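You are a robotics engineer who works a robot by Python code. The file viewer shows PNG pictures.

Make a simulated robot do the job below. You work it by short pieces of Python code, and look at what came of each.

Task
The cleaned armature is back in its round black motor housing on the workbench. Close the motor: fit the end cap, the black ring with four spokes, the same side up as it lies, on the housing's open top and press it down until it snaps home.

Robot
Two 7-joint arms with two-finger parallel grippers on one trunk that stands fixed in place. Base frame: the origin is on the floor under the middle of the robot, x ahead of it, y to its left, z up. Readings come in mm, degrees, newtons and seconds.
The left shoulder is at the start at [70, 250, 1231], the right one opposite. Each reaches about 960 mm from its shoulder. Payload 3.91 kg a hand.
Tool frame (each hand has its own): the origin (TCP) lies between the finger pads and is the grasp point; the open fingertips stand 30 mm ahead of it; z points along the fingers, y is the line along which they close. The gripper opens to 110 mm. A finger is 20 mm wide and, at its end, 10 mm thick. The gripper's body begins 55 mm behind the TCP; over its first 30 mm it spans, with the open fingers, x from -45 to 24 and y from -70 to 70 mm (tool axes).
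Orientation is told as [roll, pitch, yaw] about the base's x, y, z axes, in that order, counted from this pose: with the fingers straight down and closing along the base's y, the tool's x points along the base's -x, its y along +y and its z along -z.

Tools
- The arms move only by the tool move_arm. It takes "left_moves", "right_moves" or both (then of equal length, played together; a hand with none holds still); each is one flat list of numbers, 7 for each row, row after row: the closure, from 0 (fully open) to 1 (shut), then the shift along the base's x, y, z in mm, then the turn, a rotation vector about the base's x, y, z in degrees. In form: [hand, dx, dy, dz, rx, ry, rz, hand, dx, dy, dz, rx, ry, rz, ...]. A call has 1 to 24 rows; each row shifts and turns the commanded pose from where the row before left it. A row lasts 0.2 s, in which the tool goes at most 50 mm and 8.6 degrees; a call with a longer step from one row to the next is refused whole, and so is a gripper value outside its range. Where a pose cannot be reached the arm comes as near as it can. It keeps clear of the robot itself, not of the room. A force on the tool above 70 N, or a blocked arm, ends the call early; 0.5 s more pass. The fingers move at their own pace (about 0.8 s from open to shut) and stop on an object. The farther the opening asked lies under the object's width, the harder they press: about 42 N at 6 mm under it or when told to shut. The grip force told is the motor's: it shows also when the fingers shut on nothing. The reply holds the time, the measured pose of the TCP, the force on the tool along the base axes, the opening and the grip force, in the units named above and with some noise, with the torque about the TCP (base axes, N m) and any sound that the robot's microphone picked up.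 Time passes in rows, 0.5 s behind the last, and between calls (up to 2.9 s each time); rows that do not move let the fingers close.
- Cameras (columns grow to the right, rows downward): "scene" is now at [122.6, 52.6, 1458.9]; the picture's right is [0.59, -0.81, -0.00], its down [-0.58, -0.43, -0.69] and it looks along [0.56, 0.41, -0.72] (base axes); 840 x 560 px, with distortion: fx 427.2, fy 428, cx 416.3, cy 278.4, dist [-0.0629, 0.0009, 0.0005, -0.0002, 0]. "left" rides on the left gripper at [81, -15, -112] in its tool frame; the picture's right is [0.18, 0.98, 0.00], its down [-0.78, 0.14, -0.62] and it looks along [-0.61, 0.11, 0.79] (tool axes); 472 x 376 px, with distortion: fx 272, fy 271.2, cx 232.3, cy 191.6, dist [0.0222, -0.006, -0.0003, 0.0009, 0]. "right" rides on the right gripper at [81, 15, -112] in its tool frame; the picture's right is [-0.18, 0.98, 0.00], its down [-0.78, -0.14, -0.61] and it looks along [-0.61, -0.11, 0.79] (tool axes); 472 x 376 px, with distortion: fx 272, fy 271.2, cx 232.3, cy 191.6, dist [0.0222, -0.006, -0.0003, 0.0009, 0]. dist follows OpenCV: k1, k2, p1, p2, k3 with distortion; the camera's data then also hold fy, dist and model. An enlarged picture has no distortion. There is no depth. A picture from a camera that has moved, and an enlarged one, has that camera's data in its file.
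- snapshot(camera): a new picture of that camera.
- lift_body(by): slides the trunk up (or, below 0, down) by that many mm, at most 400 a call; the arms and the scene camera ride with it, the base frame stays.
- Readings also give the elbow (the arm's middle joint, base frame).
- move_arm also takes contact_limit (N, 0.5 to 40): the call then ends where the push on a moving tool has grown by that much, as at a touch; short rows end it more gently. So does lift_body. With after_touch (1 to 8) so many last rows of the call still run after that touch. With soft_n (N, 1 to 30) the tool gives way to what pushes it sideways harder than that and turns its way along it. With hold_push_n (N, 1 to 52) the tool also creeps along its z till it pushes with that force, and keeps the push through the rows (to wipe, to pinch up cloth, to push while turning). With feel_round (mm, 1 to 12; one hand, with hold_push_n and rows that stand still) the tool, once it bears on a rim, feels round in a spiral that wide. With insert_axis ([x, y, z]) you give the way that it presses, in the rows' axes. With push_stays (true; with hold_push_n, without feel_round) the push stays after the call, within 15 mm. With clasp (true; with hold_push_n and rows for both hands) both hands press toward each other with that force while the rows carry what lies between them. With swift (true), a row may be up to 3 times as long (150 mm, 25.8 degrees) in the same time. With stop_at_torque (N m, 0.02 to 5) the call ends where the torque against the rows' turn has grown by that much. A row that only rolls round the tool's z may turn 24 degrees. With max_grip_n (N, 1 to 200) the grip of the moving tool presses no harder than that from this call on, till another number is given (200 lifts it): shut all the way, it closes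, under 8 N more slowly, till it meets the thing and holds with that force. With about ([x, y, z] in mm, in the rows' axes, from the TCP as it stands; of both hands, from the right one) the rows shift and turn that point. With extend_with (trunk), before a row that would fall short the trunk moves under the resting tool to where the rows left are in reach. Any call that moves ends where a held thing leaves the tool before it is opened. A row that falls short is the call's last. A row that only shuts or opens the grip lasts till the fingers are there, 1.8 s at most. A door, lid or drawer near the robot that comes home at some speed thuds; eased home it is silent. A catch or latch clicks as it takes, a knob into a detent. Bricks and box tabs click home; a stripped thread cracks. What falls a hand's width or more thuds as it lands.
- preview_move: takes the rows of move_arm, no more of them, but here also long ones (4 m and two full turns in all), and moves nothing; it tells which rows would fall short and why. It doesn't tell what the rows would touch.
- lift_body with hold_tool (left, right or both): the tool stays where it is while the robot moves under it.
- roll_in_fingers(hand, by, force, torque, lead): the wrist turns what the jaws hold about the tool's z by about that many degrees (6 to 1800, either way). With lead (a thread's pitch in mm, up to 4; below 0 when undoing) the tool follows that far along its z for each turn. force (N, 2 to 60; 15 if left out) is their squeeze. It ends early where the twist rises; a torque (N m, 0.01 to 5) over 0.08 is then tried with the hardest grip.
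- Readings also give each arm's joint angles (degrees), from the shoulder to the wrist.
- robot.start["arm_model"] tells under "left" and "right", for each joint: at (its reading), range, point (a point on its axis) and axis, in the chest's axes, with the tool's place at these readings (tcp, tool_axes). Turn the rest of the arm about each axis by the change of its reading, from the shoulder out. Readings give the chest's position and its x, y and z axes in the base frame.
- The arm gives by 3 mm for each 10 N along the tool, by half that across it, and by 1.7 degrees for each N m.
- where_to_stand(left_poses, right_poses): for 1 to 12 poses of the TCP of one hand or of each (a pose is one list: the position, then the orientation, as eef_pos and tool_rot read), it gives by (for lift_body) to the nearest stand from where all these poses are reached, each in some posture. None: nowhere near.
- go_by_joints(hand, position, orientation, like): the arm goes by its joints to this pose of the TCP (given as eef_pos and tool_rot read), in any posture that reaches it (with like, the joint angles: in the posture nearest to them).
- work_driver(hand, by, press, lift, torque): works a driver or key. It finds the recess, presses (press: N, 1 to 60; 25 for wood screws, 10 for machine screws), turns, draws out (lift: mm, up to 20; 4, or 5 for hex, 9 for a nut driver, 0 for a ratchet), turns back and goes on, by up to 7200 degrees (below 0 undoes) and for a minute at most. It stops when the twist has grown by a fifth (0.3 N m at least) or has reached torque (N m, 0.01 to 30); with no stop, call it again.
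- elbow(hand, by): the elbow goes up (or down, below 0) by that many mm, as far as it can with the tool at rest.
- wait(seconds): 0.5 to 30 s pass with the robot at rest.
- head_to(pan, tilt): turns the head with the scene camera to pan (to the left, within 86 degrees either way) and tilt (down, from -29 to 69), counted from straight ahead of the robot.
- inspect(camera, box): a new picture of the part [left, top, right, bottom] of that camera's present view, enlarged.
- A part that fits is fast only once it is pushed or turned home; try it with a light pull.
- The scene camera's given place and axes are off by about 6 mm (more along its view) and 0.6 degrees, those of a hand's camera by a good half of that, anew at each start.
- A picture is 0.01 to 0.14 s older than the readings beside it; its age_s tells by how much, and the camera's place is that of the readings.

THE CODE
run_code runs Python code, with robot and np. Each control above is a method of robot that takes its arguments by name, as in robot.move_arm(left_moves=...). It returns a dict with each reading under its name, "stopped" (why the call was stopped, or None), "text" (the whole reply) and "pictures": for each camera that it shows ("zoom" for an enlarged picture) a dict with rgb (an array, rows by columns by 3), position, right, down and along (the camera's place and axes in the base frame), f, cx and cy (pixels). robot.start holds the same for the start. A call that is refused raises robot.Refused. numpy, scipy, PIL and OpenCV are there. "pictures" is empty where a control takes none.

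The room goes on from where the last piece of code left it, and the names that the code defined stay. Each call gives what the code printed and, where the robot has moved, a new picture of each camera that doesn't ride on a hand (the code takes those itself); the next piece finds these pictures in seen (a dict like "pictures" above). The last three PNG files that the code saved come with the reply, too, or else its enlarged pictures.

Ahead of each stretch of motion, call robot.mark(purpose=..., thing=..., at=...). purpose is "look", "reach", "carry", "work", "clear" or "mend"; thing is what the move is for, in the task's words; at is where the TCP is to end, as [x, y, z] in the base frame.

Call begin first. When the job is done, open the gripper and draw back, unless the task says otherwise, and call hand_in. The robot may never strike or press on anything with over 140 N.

Request:
begin()

```text
The code runs in /workdir/runs/start0.
clock: 0.0
left_eef_pos: [365.5, 568.0, 1195.1]
left_tool_rot: [0.0, 0.1, 0.1]
left_wrist_force: [0.2, -0.5, 0.4]
left_wrist_torque: [0.01, -0.04, 0.0]
left_opening: 110.0
left_finger_force: 0.1
left_joint angles: [29.5, 118.8, -25.6, 113.2, 115.5, -86.4, 8.8]
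left_elbow: [-6.7, 608.2, 1401.0]
right_eef_pos: [575.7, 42.4, 1166.6]
right_tool_rot: [-0.1, 0.1, 0.0]
right_wrist_force: [-0.2, 0.1, -0.1]
right_wrist_torque: [-0.04, -0.03, 0.04]
right_opening: 110.2
right_finger_force: 0.1
right_joint angles: [105.9, 11.4, -92.4, 85.3, -74.7, 92.0, -106.2]
right_elbow: [451.1, -310.4, 1336.1]
trunk travel left (down, up): [-666.0, 274.0]
chest position: [4.3, 2.9, 1230.9]
chest axes: [[1.0, 0.0004, -0.003], [-0.0004, 1.0, -0.0019], [0.003, 0.0019, 1.0]]
head pan, tilt: [36.1, 46.1]
at 0 s; pictures: scene
```

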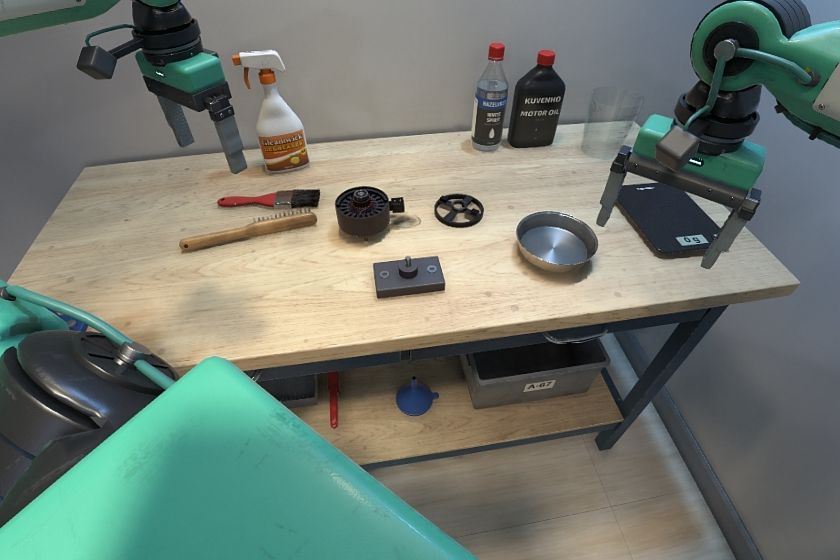

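```python
from PIL import Image
print(robot.start.keys())
p=robot.start['pictures']['scene']
print({k:v for k,v in p.items() if k!='rgb'})
def sv(p,n,s=1):
    im=Image.fromarray(p['rgb'])
    if s!=1: im=im.resize((int(im.width*s),int(im.height*s)),Image.LANCZOS)
    im.save(n)
z=robot.inspect(camera='scene',box=[325,165,495,255])
Z0=z['pictures']['zoom'];print({k:v for k,v in Z0.items() if k!='rgb'},Z0['rgb'].shape); sv(Z0,'z0.png')
L0=robot.snapshot(camera='left')['pictures']['left']; sv(L0,'l0.png',2)
R0=robot.snapshot(camera='right')['pictures']['right']; sv(R0,'r0.png',2)
for q in (L0,R0): print({k:v for k,v in q.items() if k!='rgb'})
print(robot.start['arm_model'])
```

```text
dict_keys(['stopped', 'text', 'clock', 'left_eef_pos', 'left_tool_rot', 'left_wrist_force', 'left_wrist_torque', 'left_opening', 'left_finger_force', 'left_joint angles', 'left_elbow', 'right_eef_pos', 'right_tool_rot', 'right_wrist_force', 'right_wrist_torque', 'right_opening', 'right_finger_force', 'right_joint angles', 'right_elbow', 'trunk travel left (down, up)', 'chest position', 'chest axes', 'head pan, tilt', 'pictures', 'arm_model'])
{'position': array([ 122.6,   52.6, 1458.9]), 'right': array([ 5.894e-01, -8.078e-01, -2.000e-04]), 'down': array([-0.5843, -0.4261, -0.6907]), 'along': array([ 0.5578,  0.4072, -0.7232]), 'f': 427.2, 'cx': 416.3, 'cy': 278.4, 'fy': 428.0, 'dist': array([-0.0629,  0.0009,  0.0005, -0.0002,  0.    ]), 'model': 'radial', 'age_s': 0.049}
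{'position': array([ 122.6,   52.6, 1458.9]), 'right': array([ 5.894e-01, -8.078e-01, -2.000e-04]), 'down': array([-0.5843, -0.4261, -0.6907]), 'along': array([ 0.5578,  0.4072, -0.7232]), 'f': 2094.8, 'cx': 451.0, 'cy': 619.2, 'age_s': 0.049} (564, 840, 3)
{'position': array([ 284.7,  552.7, 1307.5]), 'right': array([-1.781e-01,  9.840e-01, -2.000e-04]), 'down': array([0.7757, 0.1405, 0.6152]), 'along': array([ 0.6054,  0.1095, -0.7883]), 'f': 272.0, 'cx': 232.3, 'cy': 191.6, 'fy': 271.2, 'dist': array([ 0.0222, -0.006 , -0.0003,  0.0009,  0.    ]), 'model': 'radial', 'age_s': 0.05}
{'position': array([ 496.5,   57.9, 1278.7]), 'right': array([ 0.1777,  0.9841, -0.0015]), 'down': array([ 0.7753, -0.1391,  0.6161]), 'along': array([ 0.6061, -0.1106, -0.7877]), 'f': 272.0, 'cx': 232.3, 'cy': 191.6, 'fy': 271.2, 'dist': array([ 0.0222, -0.006 , -0.0003,  0.0009,  0.    ]), 'model': 'radial', 'age_s': 0.018}
{'left': {'at': [29.48, 118.81, -25.64, 113.18, 115.45, -86.42, 8.83], 'range': [[-66.0, 170.0], [-23.0, 147.0], [-147.0, 147.0], [2.0, 144.0], [-164.0, 164.0], [-115.0, 115.0], [-172.0, 172.0]], 'point': [[66.3, 172.0, 0.9], [66.3, 247.6, 1.0], [37.7, 352.7, 51.5], [-9.6, 602.0, 171.5], [110.4, 601.6, 173.3], [358.6, 563.1, 158.7], [358.9, 563.3, 103.7]], 'axis': [[0.0, -1.0, -0.0019], [0.869, -0.0009, 0.4948], [0.2384, -0.8754, -0.4204], [0.0148, 0.4362, -0.8997], [-0.9865, 0.153, 0.058], [-0.1535, -0.9881, -0.0039], [-0.005, -0.0032, 1.0]], 'slides': [False, False, False, False, False, False, False], 'tcp': [359.6, 563.7, -31.3], 'tool_axes': [[-1.0, 0.0001, -0.005], [0.0001, 1.0, 0.0032], [0.005, 0.0032, -1.0]]}, 'right': {'at': [105.9, 11.38, -92.4, 85.25, -74.66, 91.96, -106.16], 'range': [[-66.0, 170.0], [-23.0, 147.0], [-147.0, 147.0], [2.0, 144.0], [-164.0, 164.0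], [-115.0, 115.0], [-172.0, 172.0]], 'point': [[66.3, -176.8, 0.2], [66.3, -252.4, 0.0], [179.4, -276.1, 32.6], [447.1, -311.9, 108.8], [498.5, -203.8, 118.7], [568.6, 37.6, 128.4], [568.9, 37.8, 73.4]], 'axis': [[0.0, -1.0, -0.0019], [0.2769, 0.0018, -0.9609], [0.942, -0.1978, 0.2711], [-0.2687, 0.0393, 0.9624], [0.2783, 0.9597, 0.0385], [-0.9604, 0.2787, -0.0046], [0.0056, 0.0028, -1.0]], 'slides': [False, False, False, False, False, False, False], 'tcp': [569.6, 38.2, -61.6], 'tool_axes': [[-1.0, 0.0003, -0.0056], [0.0003, 1.0, 0.0028], [0.0056, 0.0028, -1.0]]}}
at 0 s; pictures: z0.png, l0.png, r0.png
```

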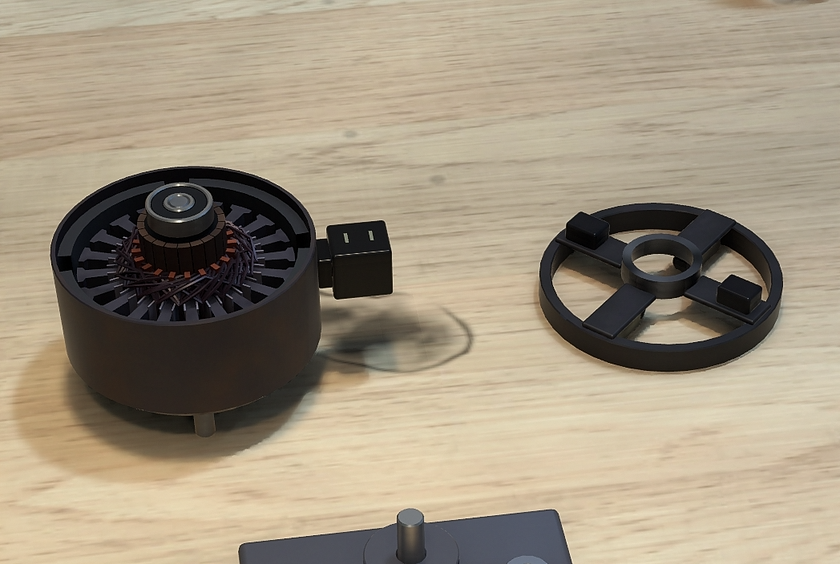

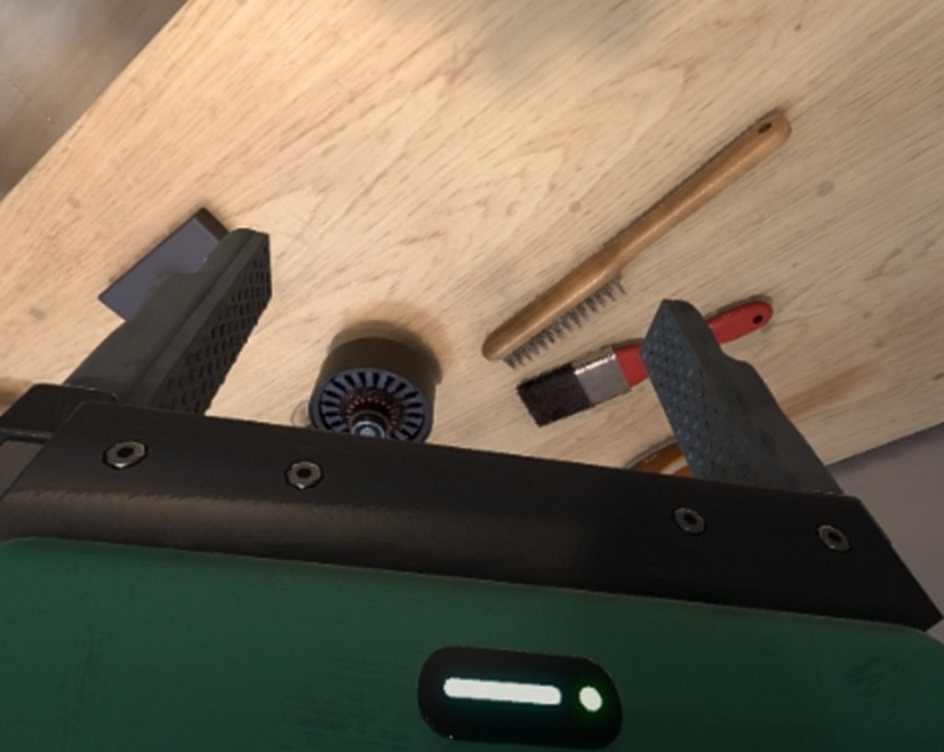

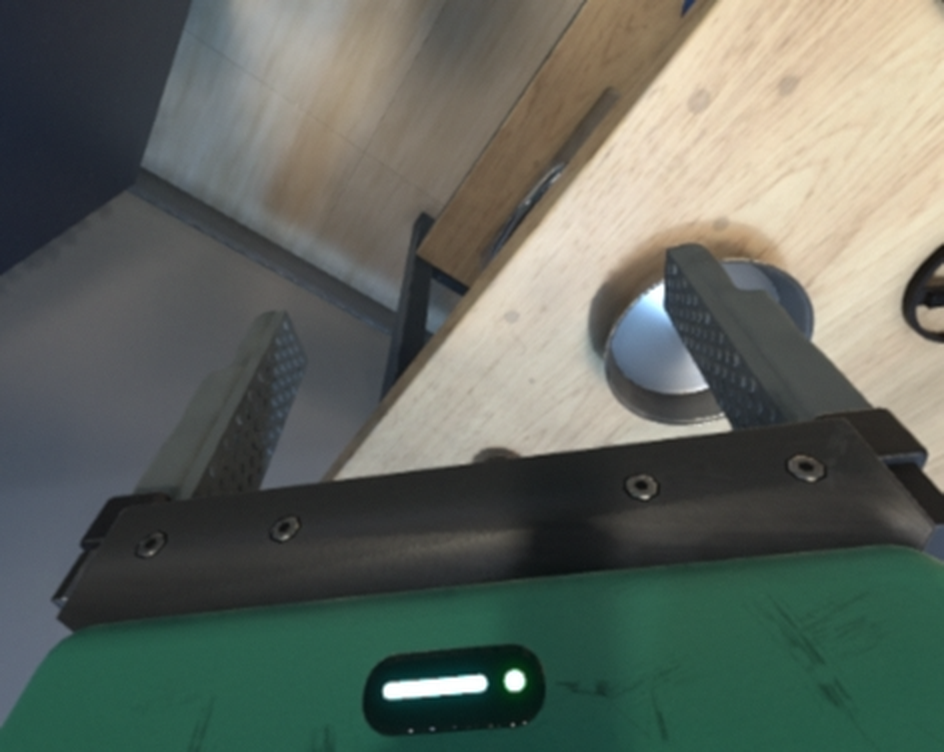

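```python
Z1=robot.inspect(camera='scene',box=[325,175,415,250])['pictures']['zoom']; sv(Z1,'z1.png',1.5)
Z2=robot.inspect(camera='scene',box=[424,183,494,237])['pictures']['zoom']; sv(Z2,'z2.png',1.5)
Z3=robot.inspect(camera='left',box=[140,150,235,230])['pictures']['zoom']; sv(Z3,'z3.png',2)
for q in (Z1,Z2,Z3): print({k:v for k,v in q.items() if k!='rgb'},q['rgb'].shape)
```

```text
{'position': array([ 122.6,   52.6, 1458.9]), 'right': array([ 5.894e-01, -8.078e-01, -2.000e-04]), 'down': array([-0.5843, -0.4261, -0.6907]), 'along': array([ 0.5578,  0.4072, -0.7232]), 'f': 3186.5, 'cx': 767.4, 'cy': 775.5, 'age_s': 0.049} (564, 840, 3)
{'position': array([ 122.6,   52.6, 1458.9]), 'right': array([ 5.894e-01, -8.078e-01, -2.000e-04]), 'down': array([-0.5843, -0.4261, -0.6907]), 'along': array([ 0.5578,  0.4072, -0.7232]), 'f': 4434.4, 'cx': -25.3, 'cy': 993.8, 'age_s': 0.049} (564, 840, 3)
{'position': array([ 284.7,  552.7, 1307.5]), 'right': array([-1.781e-01,  9.840e-01, -2.000e-04]), 'down': array([0.7757, 0.1405, 0.6152]), 'along': array([ 0.6054,  0.1095, -0.7883]), 'f': 1276.6, 'cx': 445.8, 'cy': 195.6, 'age_s': 0.05} (376, 472, 3)
at 0 s; pictures: z1.png, z2.png, z3.png
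```

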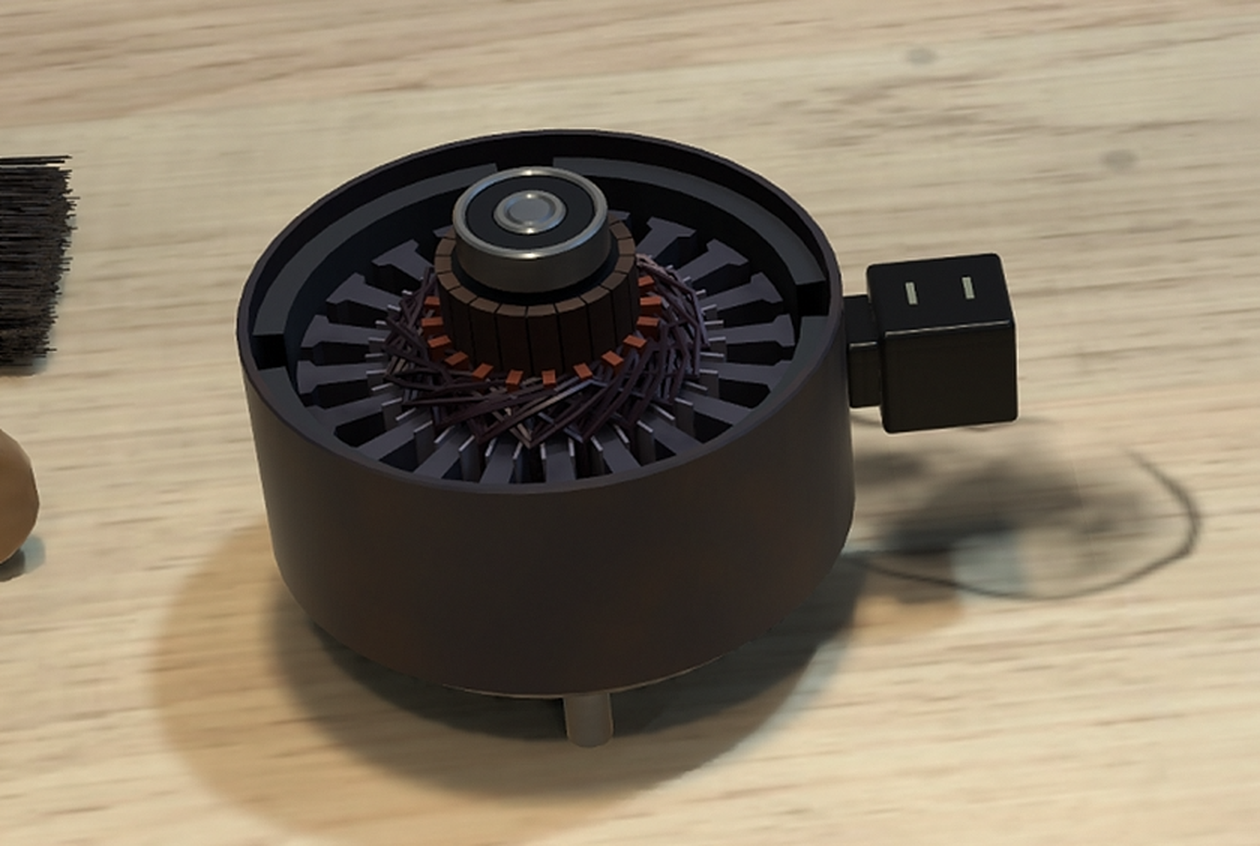

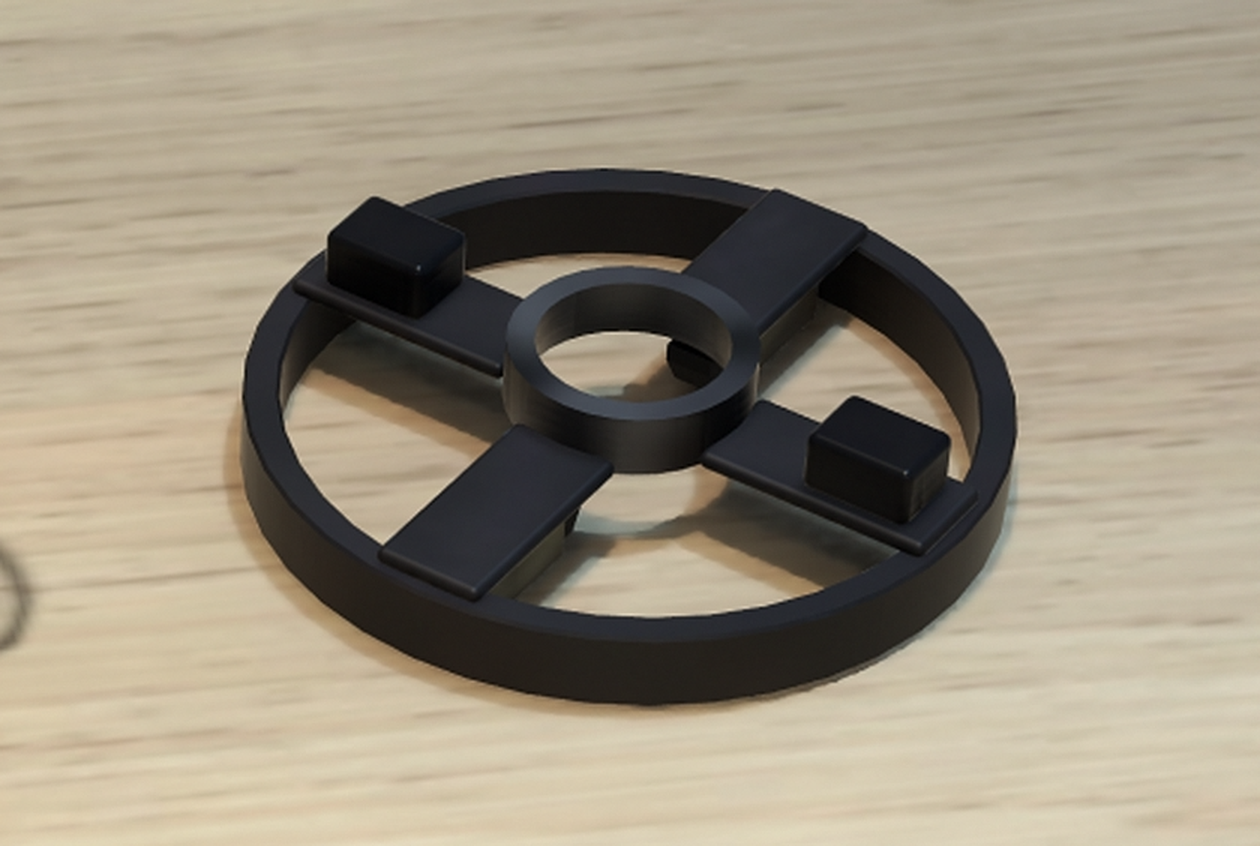

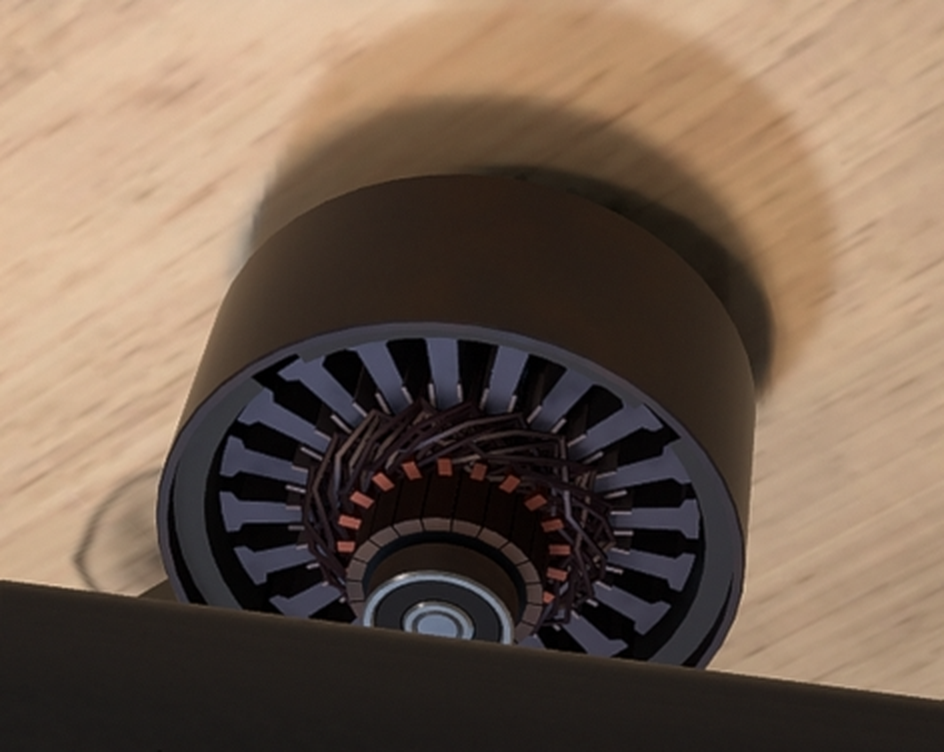

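```python
import cv2
from scipy.optimize import least_squares
from scipy.spatial.transform import Rotation as Rot
def ray(p,u,v):
    if 'dist' in p:
        K=np.array([[p['f'],0,p['cx']],[0,p['fy'],p['cy']],[0,0,1]])
        x,y=cv2.undistortPoints(np.array([[[u,v]]],float),K,np.array(p['dist'],float))[0,0]
    else: x,y=(u-p['cx'])/p['f'],(v-p['cy'])/p['f']
    d=p['along']+x*p['right']+y*p['down']; return np.array(p['position'],float),d/np.linalg.norm(d)
def onz(p,u,v,z):
    o,d=ray(p,u,v); return o+d*(z-o[2])/d[2]
def proj(p,P):
    P=np.atleast_2d(P)-p['position']; x=P@p['right']/(P@p['along']); y=P@p['down']/(P@p['along'])
    if 'dist' in p:
        k1,k2,p1,p2,k3=p['dist']; r2=x*x+y*y; s=1+k1*r2+k2*r2*r2
        x,y=x*s+2*p1*x*y+p2*(r2+2*x*x),y*s+p1*(r2+2*y*y)+2*p2*x*y
    return np.c_[p['cx']+p['f']*x,p['cy']+p.get('fy',p['f'])*y]
def tri(*rs):
    A=np.zeros((3,3));b=np.zeros(3)
    for o,d in rs:
        M=np.eye(3)-np.outer(d,d);A+=M;b+=M@o
    X=np.linalg.solve(A,b)
    return X,[np.linalg.norm(np.cross(X-o,d)) for o,d in rs]
def S(u,v,s): return ((u+.5)/s-.5,(v+.5)/s-.5)
print('bearing',tri(ray(Z1,*S(530,209,1.5)),ray(Z3,*S(438,625,2))))
P0=robot.start['pictures']['scene']
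print('brush hole',tri(ray(P0,186,244),ray(L0,*S(766,127,2))))
print('red hole',tri(ray(P0,223,202),ray(L0,*S(758,319,2))))
def circ(p,pts,z,s):
    Q=np.array([onz(p,*S(u,v,s),z) for u,v in pts])[:,:2]
    r=least_squares(lambda c:np.linalg.norm(Q-c[:2],axis=1)-c[2],[*Q.mean(0),40]); return r.x.round(1),np.abs(r.fun).max().round(2)
rim1=[(238,325),(560,129),(843,300),(540,492),(300,422),(700,459),(330,199),(750,177)]
rim3=[(158,520),(440,322),(747,560),(290,346),(630,385),(200,415),(707,668)]
cap=[(243,385),(610,169),(1016,410),(640,641),(330,543),(880,592),(930,268),(450,193)]
for z in range(900,1000,10):
    print(z,circ(Z1,rim1,z,1.5),circ(Z3,rim3,z,2),circ(Z2,cap,z,1.5))
```

```text
bearing (array([597.30783845, 529.50405633, 989.30197593]), [np.float64(3.5121635297560645), np.float64(3.5121635297559157)])
brush hole (array([339.82125878, 752.49373923, 934.20271444]), [np.float64(5.151329210398763), np.float64(5.151329210398665)])
red hole (array([480.94705245, 838.68517511, 909.33364563]), [np.float64(2.6065148090518253), np.float64(2.606514809051805)])
900 (array([671.2, 599.7,  58.4]), np.float64(1.41)) (array([658.3, 525.4,  62. ]), np.float64(0.55)) (array([776.4, 416.1,  53.1]), np.float64(0.61))
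910 (array([661.4, 590. ,  57.3]), np.float64(1.39)) (array([649.1, 526.1,  60.5]), np.float64(0.54)) (array([764.7, 409.6,  52.2]), np.float64(0.6))
920 (array([651.5, 580.2,  56.3]), np.float64(1.36)) (array([639.9, 526.7,  59. ]), np.float64(0.53)) (array([753. , 403.1,  51.2]), np.float64(0.59))
930 (array([641.7, 570.4,  55.2]), np.float64(1.34)) (array([630.8, 527.4,  57.4]), np.float64(0.51)) (array([741.3, 396.6,  50.3]), np.float64(0.58))
940 (array([631.9, 560.6,  54.2]), np.float64(1.31)) (array([621.6, 528.1,  55.9]), np.float64(0.5)) (array([729.6, 390.1,  49.3]), np.float64(0.57))
950 (array([622.1, 550.8,  53.1]), np.float64(1.29)) (array([612.4, 528.8,  54.4]), np.float64(0.49)) (array([717.9, 383.6,  48.4]), np.float64(0.56))
960 (array([612.3, 541. ,  52.1]), np.float64(1.26)) (array([603.3, 529.4,  52.9]), np.float64(0.47)) (array([706.2, 377.1,  47.4]), np.float64(0.55))
970 (array([602.5, 531.2,  51.1]), np.float64(1.24)) (array([594.1, 530.1,  51.4]), np.float64(0.46)) (array([694.5, 370.6,  46.5]), np.float64(0.54))
980 (array([592.6, 521.4,  50. ]), np.float64(1.21)) (array([584.9, 530.8,  49.8]), np.float64(0.45)) (array([682.8, 364.1,  45.5]), np.float64(0.53))
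990 (array([582.8, 511.6,  49. ]), np.float64(1.18)) (array([575.8, 531.4,  48.3]), np.float64(0.43)) (array([671.1, 357.5,  44.6]), np.float64(0.51))
at 0 s; pictures: none, as the robot has not moved
```

```python
Z4=robot.inspect(camera='right',box=[412,110,472,180])['pictures']['zoom']; sv(Z4,'z4.png',2)
def br(p,n,s=1.5,g=0.5):
    a=(255*(p['rgb']/255.)**g).astype(np.uint8)
    im=Image.fromarray(a); im.resize((int(im.width*s),int(im.height*s)),Image.LANCZOS).save(n)
br(Z2,'z2b.png',2); br(Z1,'z1b.png',2)
zt=915
for n,(u,v) in dict(s1a=(380,548),s1b=(474,592),s1c=(612,464),s1d=(520,424),s3a=(777,189),s3b=(866,225),s2a=(922,545),s2b=(978,487),s2c=(704,453),s2d=(763,400),s4a=(294,281)).items():
    print(n,onz(Z2,*S(u,v,1.5),zt+2).round(1))
```

```text
s1a [709.9 413.9 917. ]
s1b [709.4 399.  917. ]
s1c [742.7 399.  917. ]
s1d [742.8 413.5 917. ]
s3a [808.6 413.5 917. ]
s3b [808.6 399.2 917. ]
s2a [752.  357.1 917. ]
s2b [766.9 357.4 917. ]
s2c [751.9 390.4 917. ]
s2d [766.4 390.1 917. ]
s4a [751.5 455.6 917. ]
at 0 s; pictures: z4.png, z2b.png, z1b.png
```

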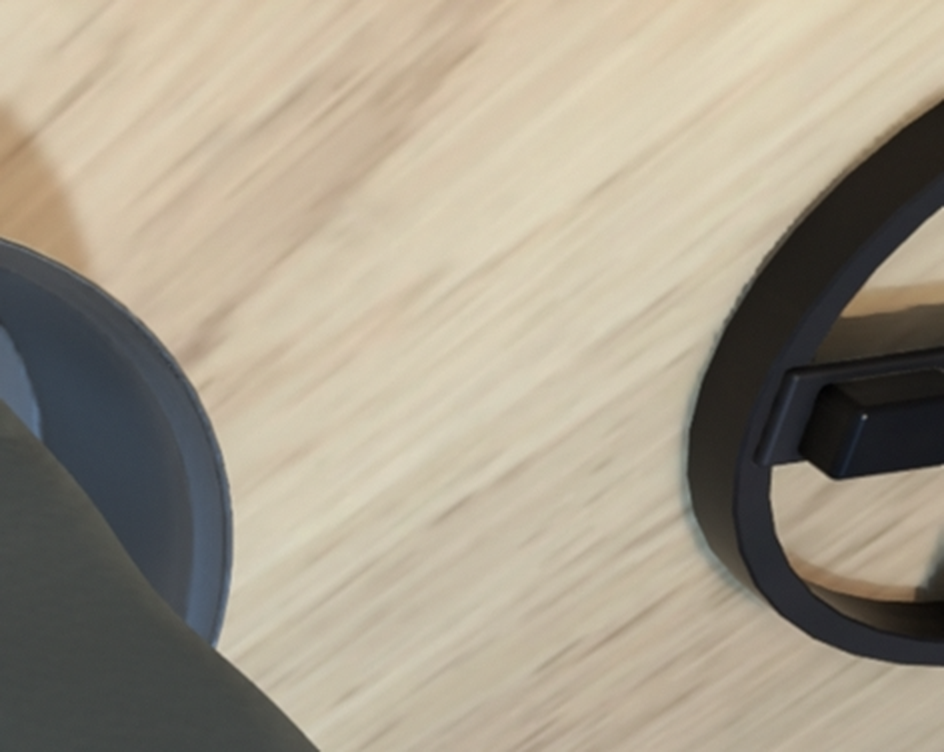

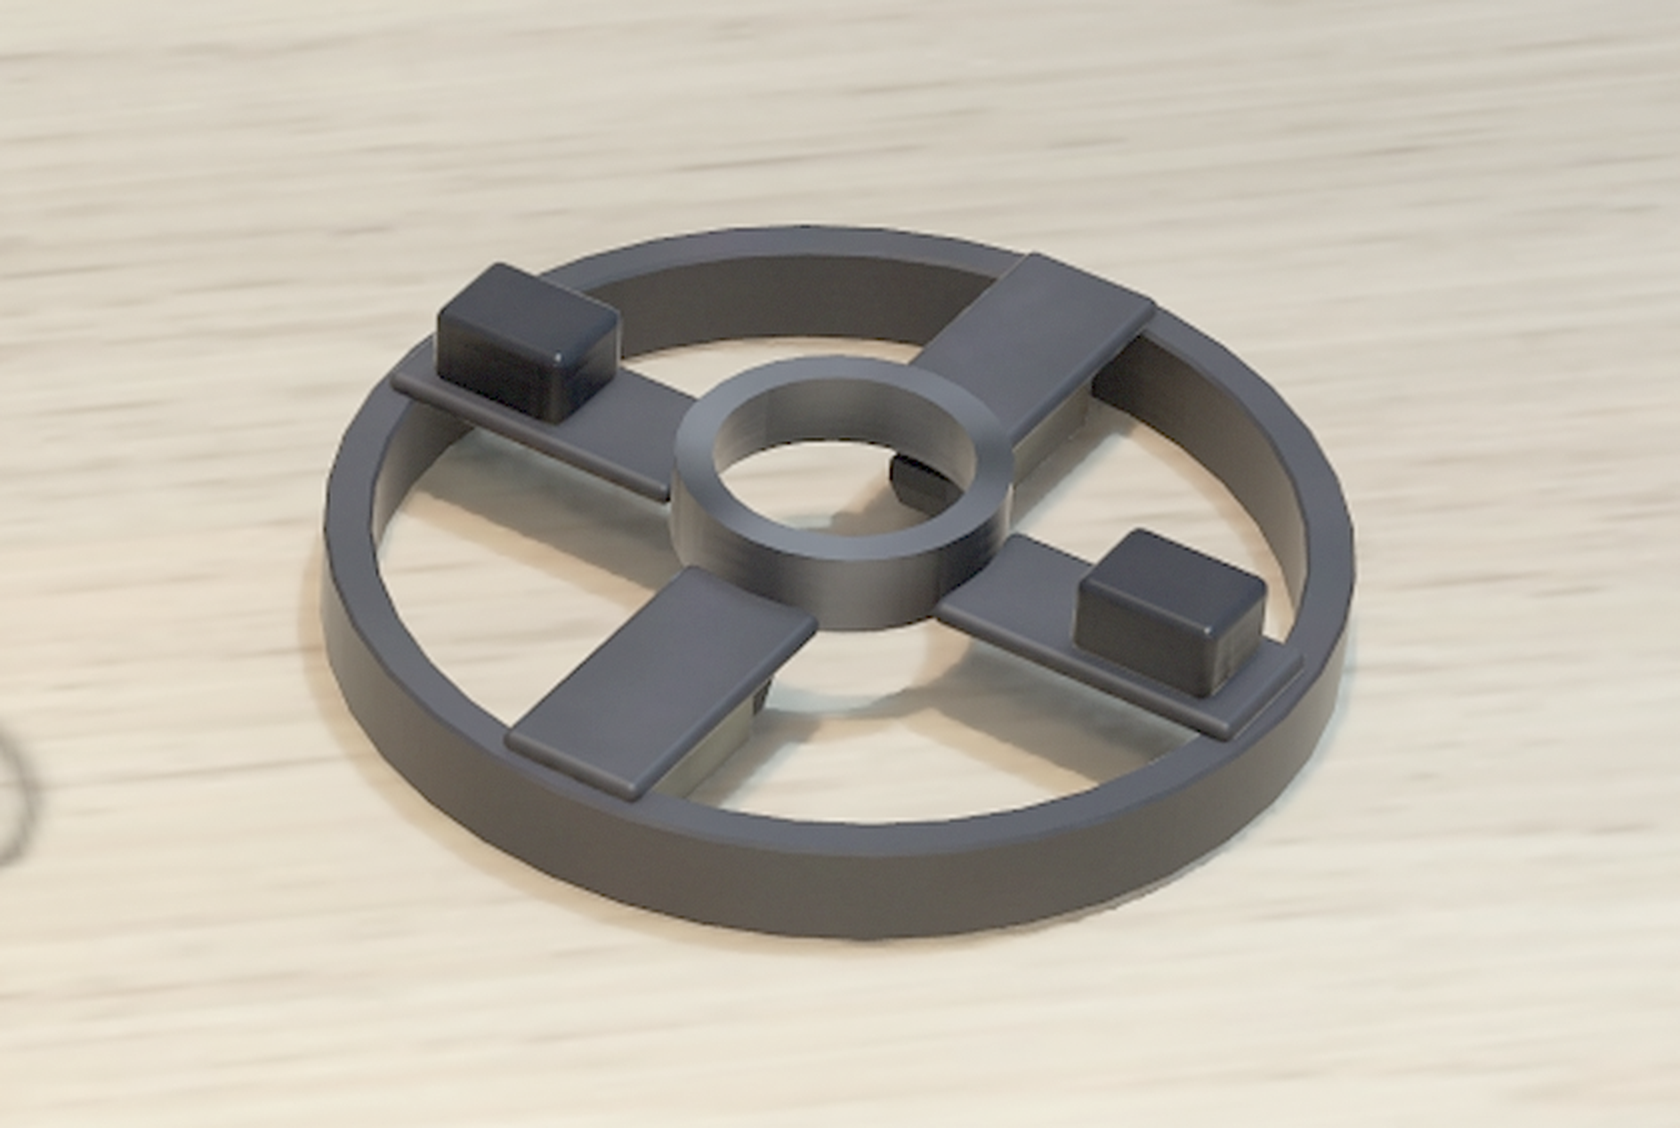

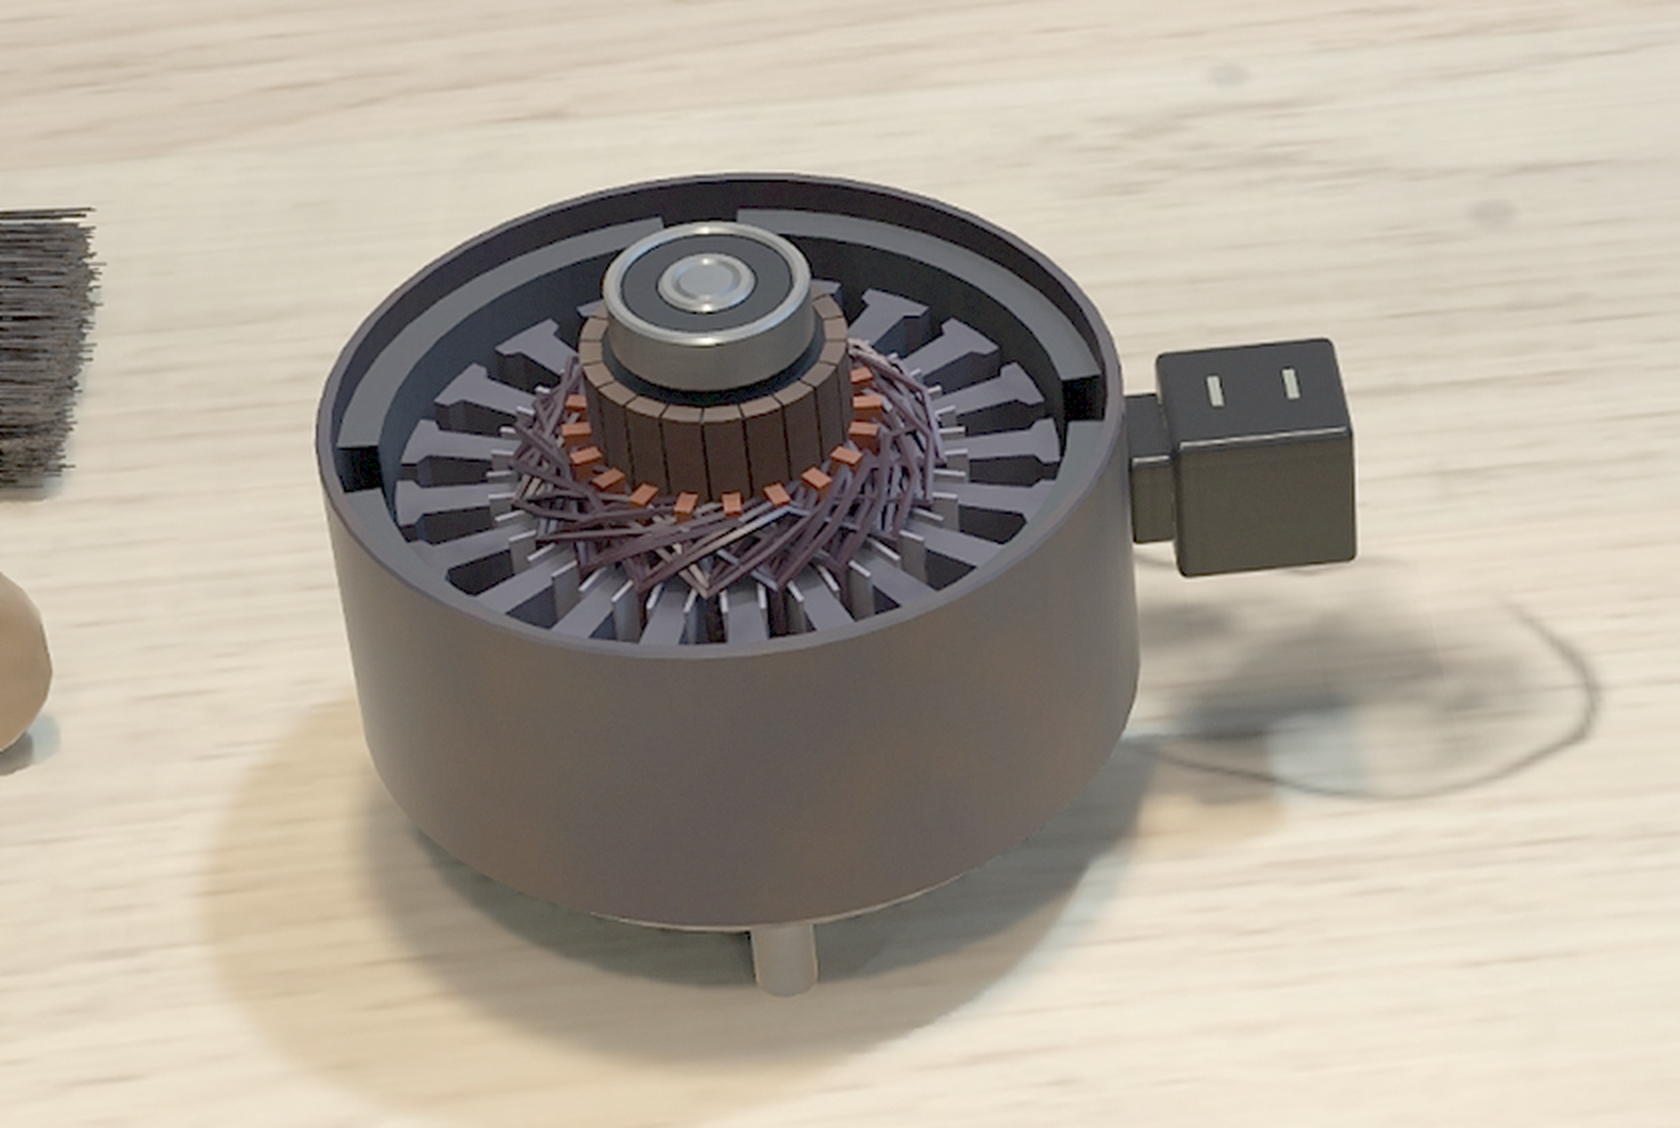

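```python
print(tri(ray(Z2,*S(1229,727,2)),ray(Z4,*S(793,374,2))))
print(tri(ray(Z2,*S(1303,652,2)),ray(Z4,*S(762,464,2))))
print(tri(ray(Z2,*S(1207,631,2)),ray(Z4,*S(865,415,2))))
# rings in Z2 (2x)
ringtop_o=[(324,520),(800,226),(1355,545),(870,856),(600,806),(1100,826),(1240,357),(600,258),(400,680)]
ringtop_i=[(372,520),(820,254),(1307,545),(870,824),(1100,790),(1200,372),(640,278),(450,680)]
ringbot=[(860,939),(600,892),(1100,905),(420,780),(1250,812)]
hub_o=[(673,455),(840,355),(1015,462),(850,559),(720,525),(960,531)]
hub_i=[(713,455),(840,378),(977,458),(850,535)]
hub_b=[(850,631),(900,626)]
def fitz(p,pts,c,s,z0):
    def f(x):
        Q=np.array([onz(p,*S(u,v,s),x[0]) for u,v in pts])[:,:2]
        return np.linalg.norm(Q-c,axis=1)-x[1]
    r=least_squares(f,[z0,30]); return r.x.round(1),np.abs(r.fun).max().round(2)
zt=915
c,e=circ(Z2,ringtop_o,zt,2);print(c,e)
for n,q in dict(ri=ringtop_i,rb=ringbot,ho=hub_o,hi=hub_i).items(): print(n,fitz(Z2,q,c[:2],2,zt))
for z in (900,902,904,906): print(z,circ(Z2,ringbot,z,2))
for z in (910,912,914): print(z,[np.linalg.norm(onz(Z2,*S(u,v,2),z)[:2]-c[:2]) for u,v in hub_b])
rim=[(317,440),(750,173),(1125,400),(700,658),(400,573),(900,628),(440,263),(1000,237),(1080,520)]
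h,e=circ(Z1,rim,972,2);print('housing',h,e)
print('bearing',fitz(Z1,[(603,283),(710,222),(812,283),(705,347)],h[:2],2,985))
print('commut',fitz(Z1,[(580,340),(848,335),(705,423),(625,405),(785,408)],h[:2],2,985))
print('magnet inner',fitz(Z1,[(380,447),(1060,377),(1067,422),(385,490),(738,228),(480,312),(950,280)],h[:2],2,965))
for z in (895,900,905,910): print(z,onz(Z1,*S(786,978,2),z)[:2]-h[:2])
```

```text
(array([750.06961085, 355.20229623, 916.28653315]), [np.float64(2.3334863833402895), np.float64(2.33348638334046)])
(array([764.48373217, 355.32213861, 916.41402372]), [np.float64(2.285346342132148), np.float64(2.285346342132392)])
(array([753.2240365 , 360.55541921, 923.79264479]), [np.float64(2.1420728165111935), np.float64(2.1420728165110914)])
[759.  406.   51.7] 0.41
ri (array([914.8,  47. ]), np.float64(0.34))
rb (array([902.4,  49.3]), np.float64(0.37))
ho (array([924. ,  16.9]), np.float64(0.93))
hi (array([924. ,  13.1]), np.float64(0.44))
900 (array([761.8, 407.5,  49.5]), np.float64(0.34))
902 (array([759.5, 406.2,  49.3]), np.float64(0.33))
904 (array([757.2, 404.9,  49.2]), np.float64(0.33))
906 (array([754.9, 403.7,  49. ]), np.float64(0.33))
910 [np.float64(10.186999930356468), np.float64(10.878281120113941)]
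912 [np.float64(12.772301899069705), np.float64(13.039775535482004)]
914 [np.float64(15.3679210045878), np.float64(15.345184453935042)]
housing [600.1 529.   51.2] 1.29
bearing (array([991.1,  13.3]), np.float64(0.61))
commut (array([982.2,  17. ]), np.float64(0.55))
magnet inner (array([968.4,  43.6]), np.float64(1.41))
895 [-15.91659652 -15.29574497]
900 [-20.00937364 -19.38427357]
905 [-24.10215076 -23.47280217]
910 [-28.19492788 -27.56133076]
at 0 s; pictures: none, as the robot has not moved
```

```python
from scipy.ndimage import map_coordinates, gaussian_filter
def cpts(c,r,z,a): a=np.radians(a); return np.c_[c[0]+r*np.cos(a),c[1]+r*np.sin(a),np.full(len(a),z)]
def edges(p,c,r,z,angs,w=8,sign=0,g=0.5,thr=2,sig=0.8):
    G=gaussian_filter(255*(p['rgb'].mean(2)/255.)**g,sig)
    A=proj(p,cpts(c,r,z,angs)); B=proj(p,cpts(c,r,z,angs+0.5)); O=proj(p,cpts(c,r+1,z,angs))
    out=[]
    for a,b,o in zip(A,B,O):
        t=(b-a)/np.linalg.norm(b-a); n=np.array([t[1],-t[0]]); n*=np.sign(n@(o-a))
        s=np.arange(-w,w+.01,0.1); q=a+s[:,None]*n
        if q.min()<1 or q[:,0].max()>G.shape[1]-2 or q[:,1].max()>G.shape[0]-2: continue
        v=sum(map_coordinates(G,[q[:,1]+k*t[1],q[:,0]+k*t[0]],order=3,prefilter=False) for k in (-1,0,1))/3
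        d=np.gradient(v,s); d=np.abs(d) if sign==0 else d*sign
        i=d.argmax()
        if d[i]>thr and 0<i<len(s)-1: out.append(q[i])
    return np.array(out)
def draw(p,sets,n,s=2,g=0.5,circles=()):
    a=(255*(p['rgb']/255.)**g).astype(np.uint8); a=cv2.resize(a,None,fx=s,fy=s,interpolation=cv2.INTER_CUBIC)
    cols=[(255,0,0),(0,255,0),(0,128,255),(255,255,0),(255,0,255),(0,255,255)]
    for i,q in enumerate(sets):
        for u,v in q: cv2.circle(a,(int(round((u+.5)*s-.5)),int(round((v+.5)*s-.5))),2,cols[i%6],-1)
    for i,(c,r,z) in enumerate(circles):
        q=(proj(p,cpts(c,r,z,np.arange(0,361,3.)))+.5)*s-.5
        cv2.polylines(a,[np.round(q*8).astype(np.int32)],False,cols[i%6],1,cv2.LINE_AA,3)
    Image.fromarray(a).save(n)
def rc(p,q,z):
    Q=np.array([onz(p,u,v,z) for u,v in q])[:,:2]
    r=least_squares(lambda c:np.linalg.norm(Q-c[:2],axis=1)-c[2],[*Q.mean(0),30],loss='soft_l1',f_scale=.15); return r.x.round(2),np.median(np.abs(r.fun)).round(2)
cc=c[:2]
e1=edges(Z2,cc,51.7,915,np.r_[-60:-12:2.,14:66:2.,102:118:2.],sign=1)
e1b=edges(Z2,cc,51.7,915,np.r_[130:290:2.],w=4,sign=-1,thr=1)
e2=edges(Z2,cc,51.7,904.5,np.r_[125:292:2.],sign=1)
e3=edges(Z2,cc,47,915,np.r_[125:168:2.,194:256:2.,284:294:2.],sign=-1)
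e4=edges(Z2,cc,47,904.5,np.r_[20:55:2.,-55:-12:2.,90:112:2.],sign=-1)
print(rc(Z2,np.r_[e1,e1b],915),rc(Z2,e1,915),rc(Z2,e2,904.5),rc(Z2,e3,915),rc(Z2,e4,904.5))
draw(Z2,[e1,e1b,e2,e3,e4],'a.png',circles=[(cc,17,924),(cc,13.2,924),(cc,17,915)])
hh=h[:2]
f1=edges(Z1,hh,51.2,972,np.r_[-40:135:2.],sign=1)
f2=edges(Z1,hh,51.2,972,np.r_[140:310:2.],w=7,sign=-1,thr=1)
print(rc(Z1,f1,972),rc(Z1,np.r_[f1,f2],972))
draw(Z1,[f1,f2],'b.png',circles=[(hh,51.2,972),(hh,13,991),(hh,17,982)])
```

```text
(array([759.05, 406.34,  51.77]), np.float64(0.23)) (array([759.26, 406.57,  51.61]), np.float64(0.05)) (array([758.64, 406.27,  51.69]), np.float64(0.06)) (array([758.67, 406.38,  46.76]), np.float64(0.04)) (array([759.09, 406.38,  46.75]), np.float64(0.05))
(array([600.69, 530.2 ,  51.17]), np.float64(0.07)) (array([600.59, 529.98,  51.3 ]), np.float64(0.2))
at 0 s; pictures: a.png, b.png
```

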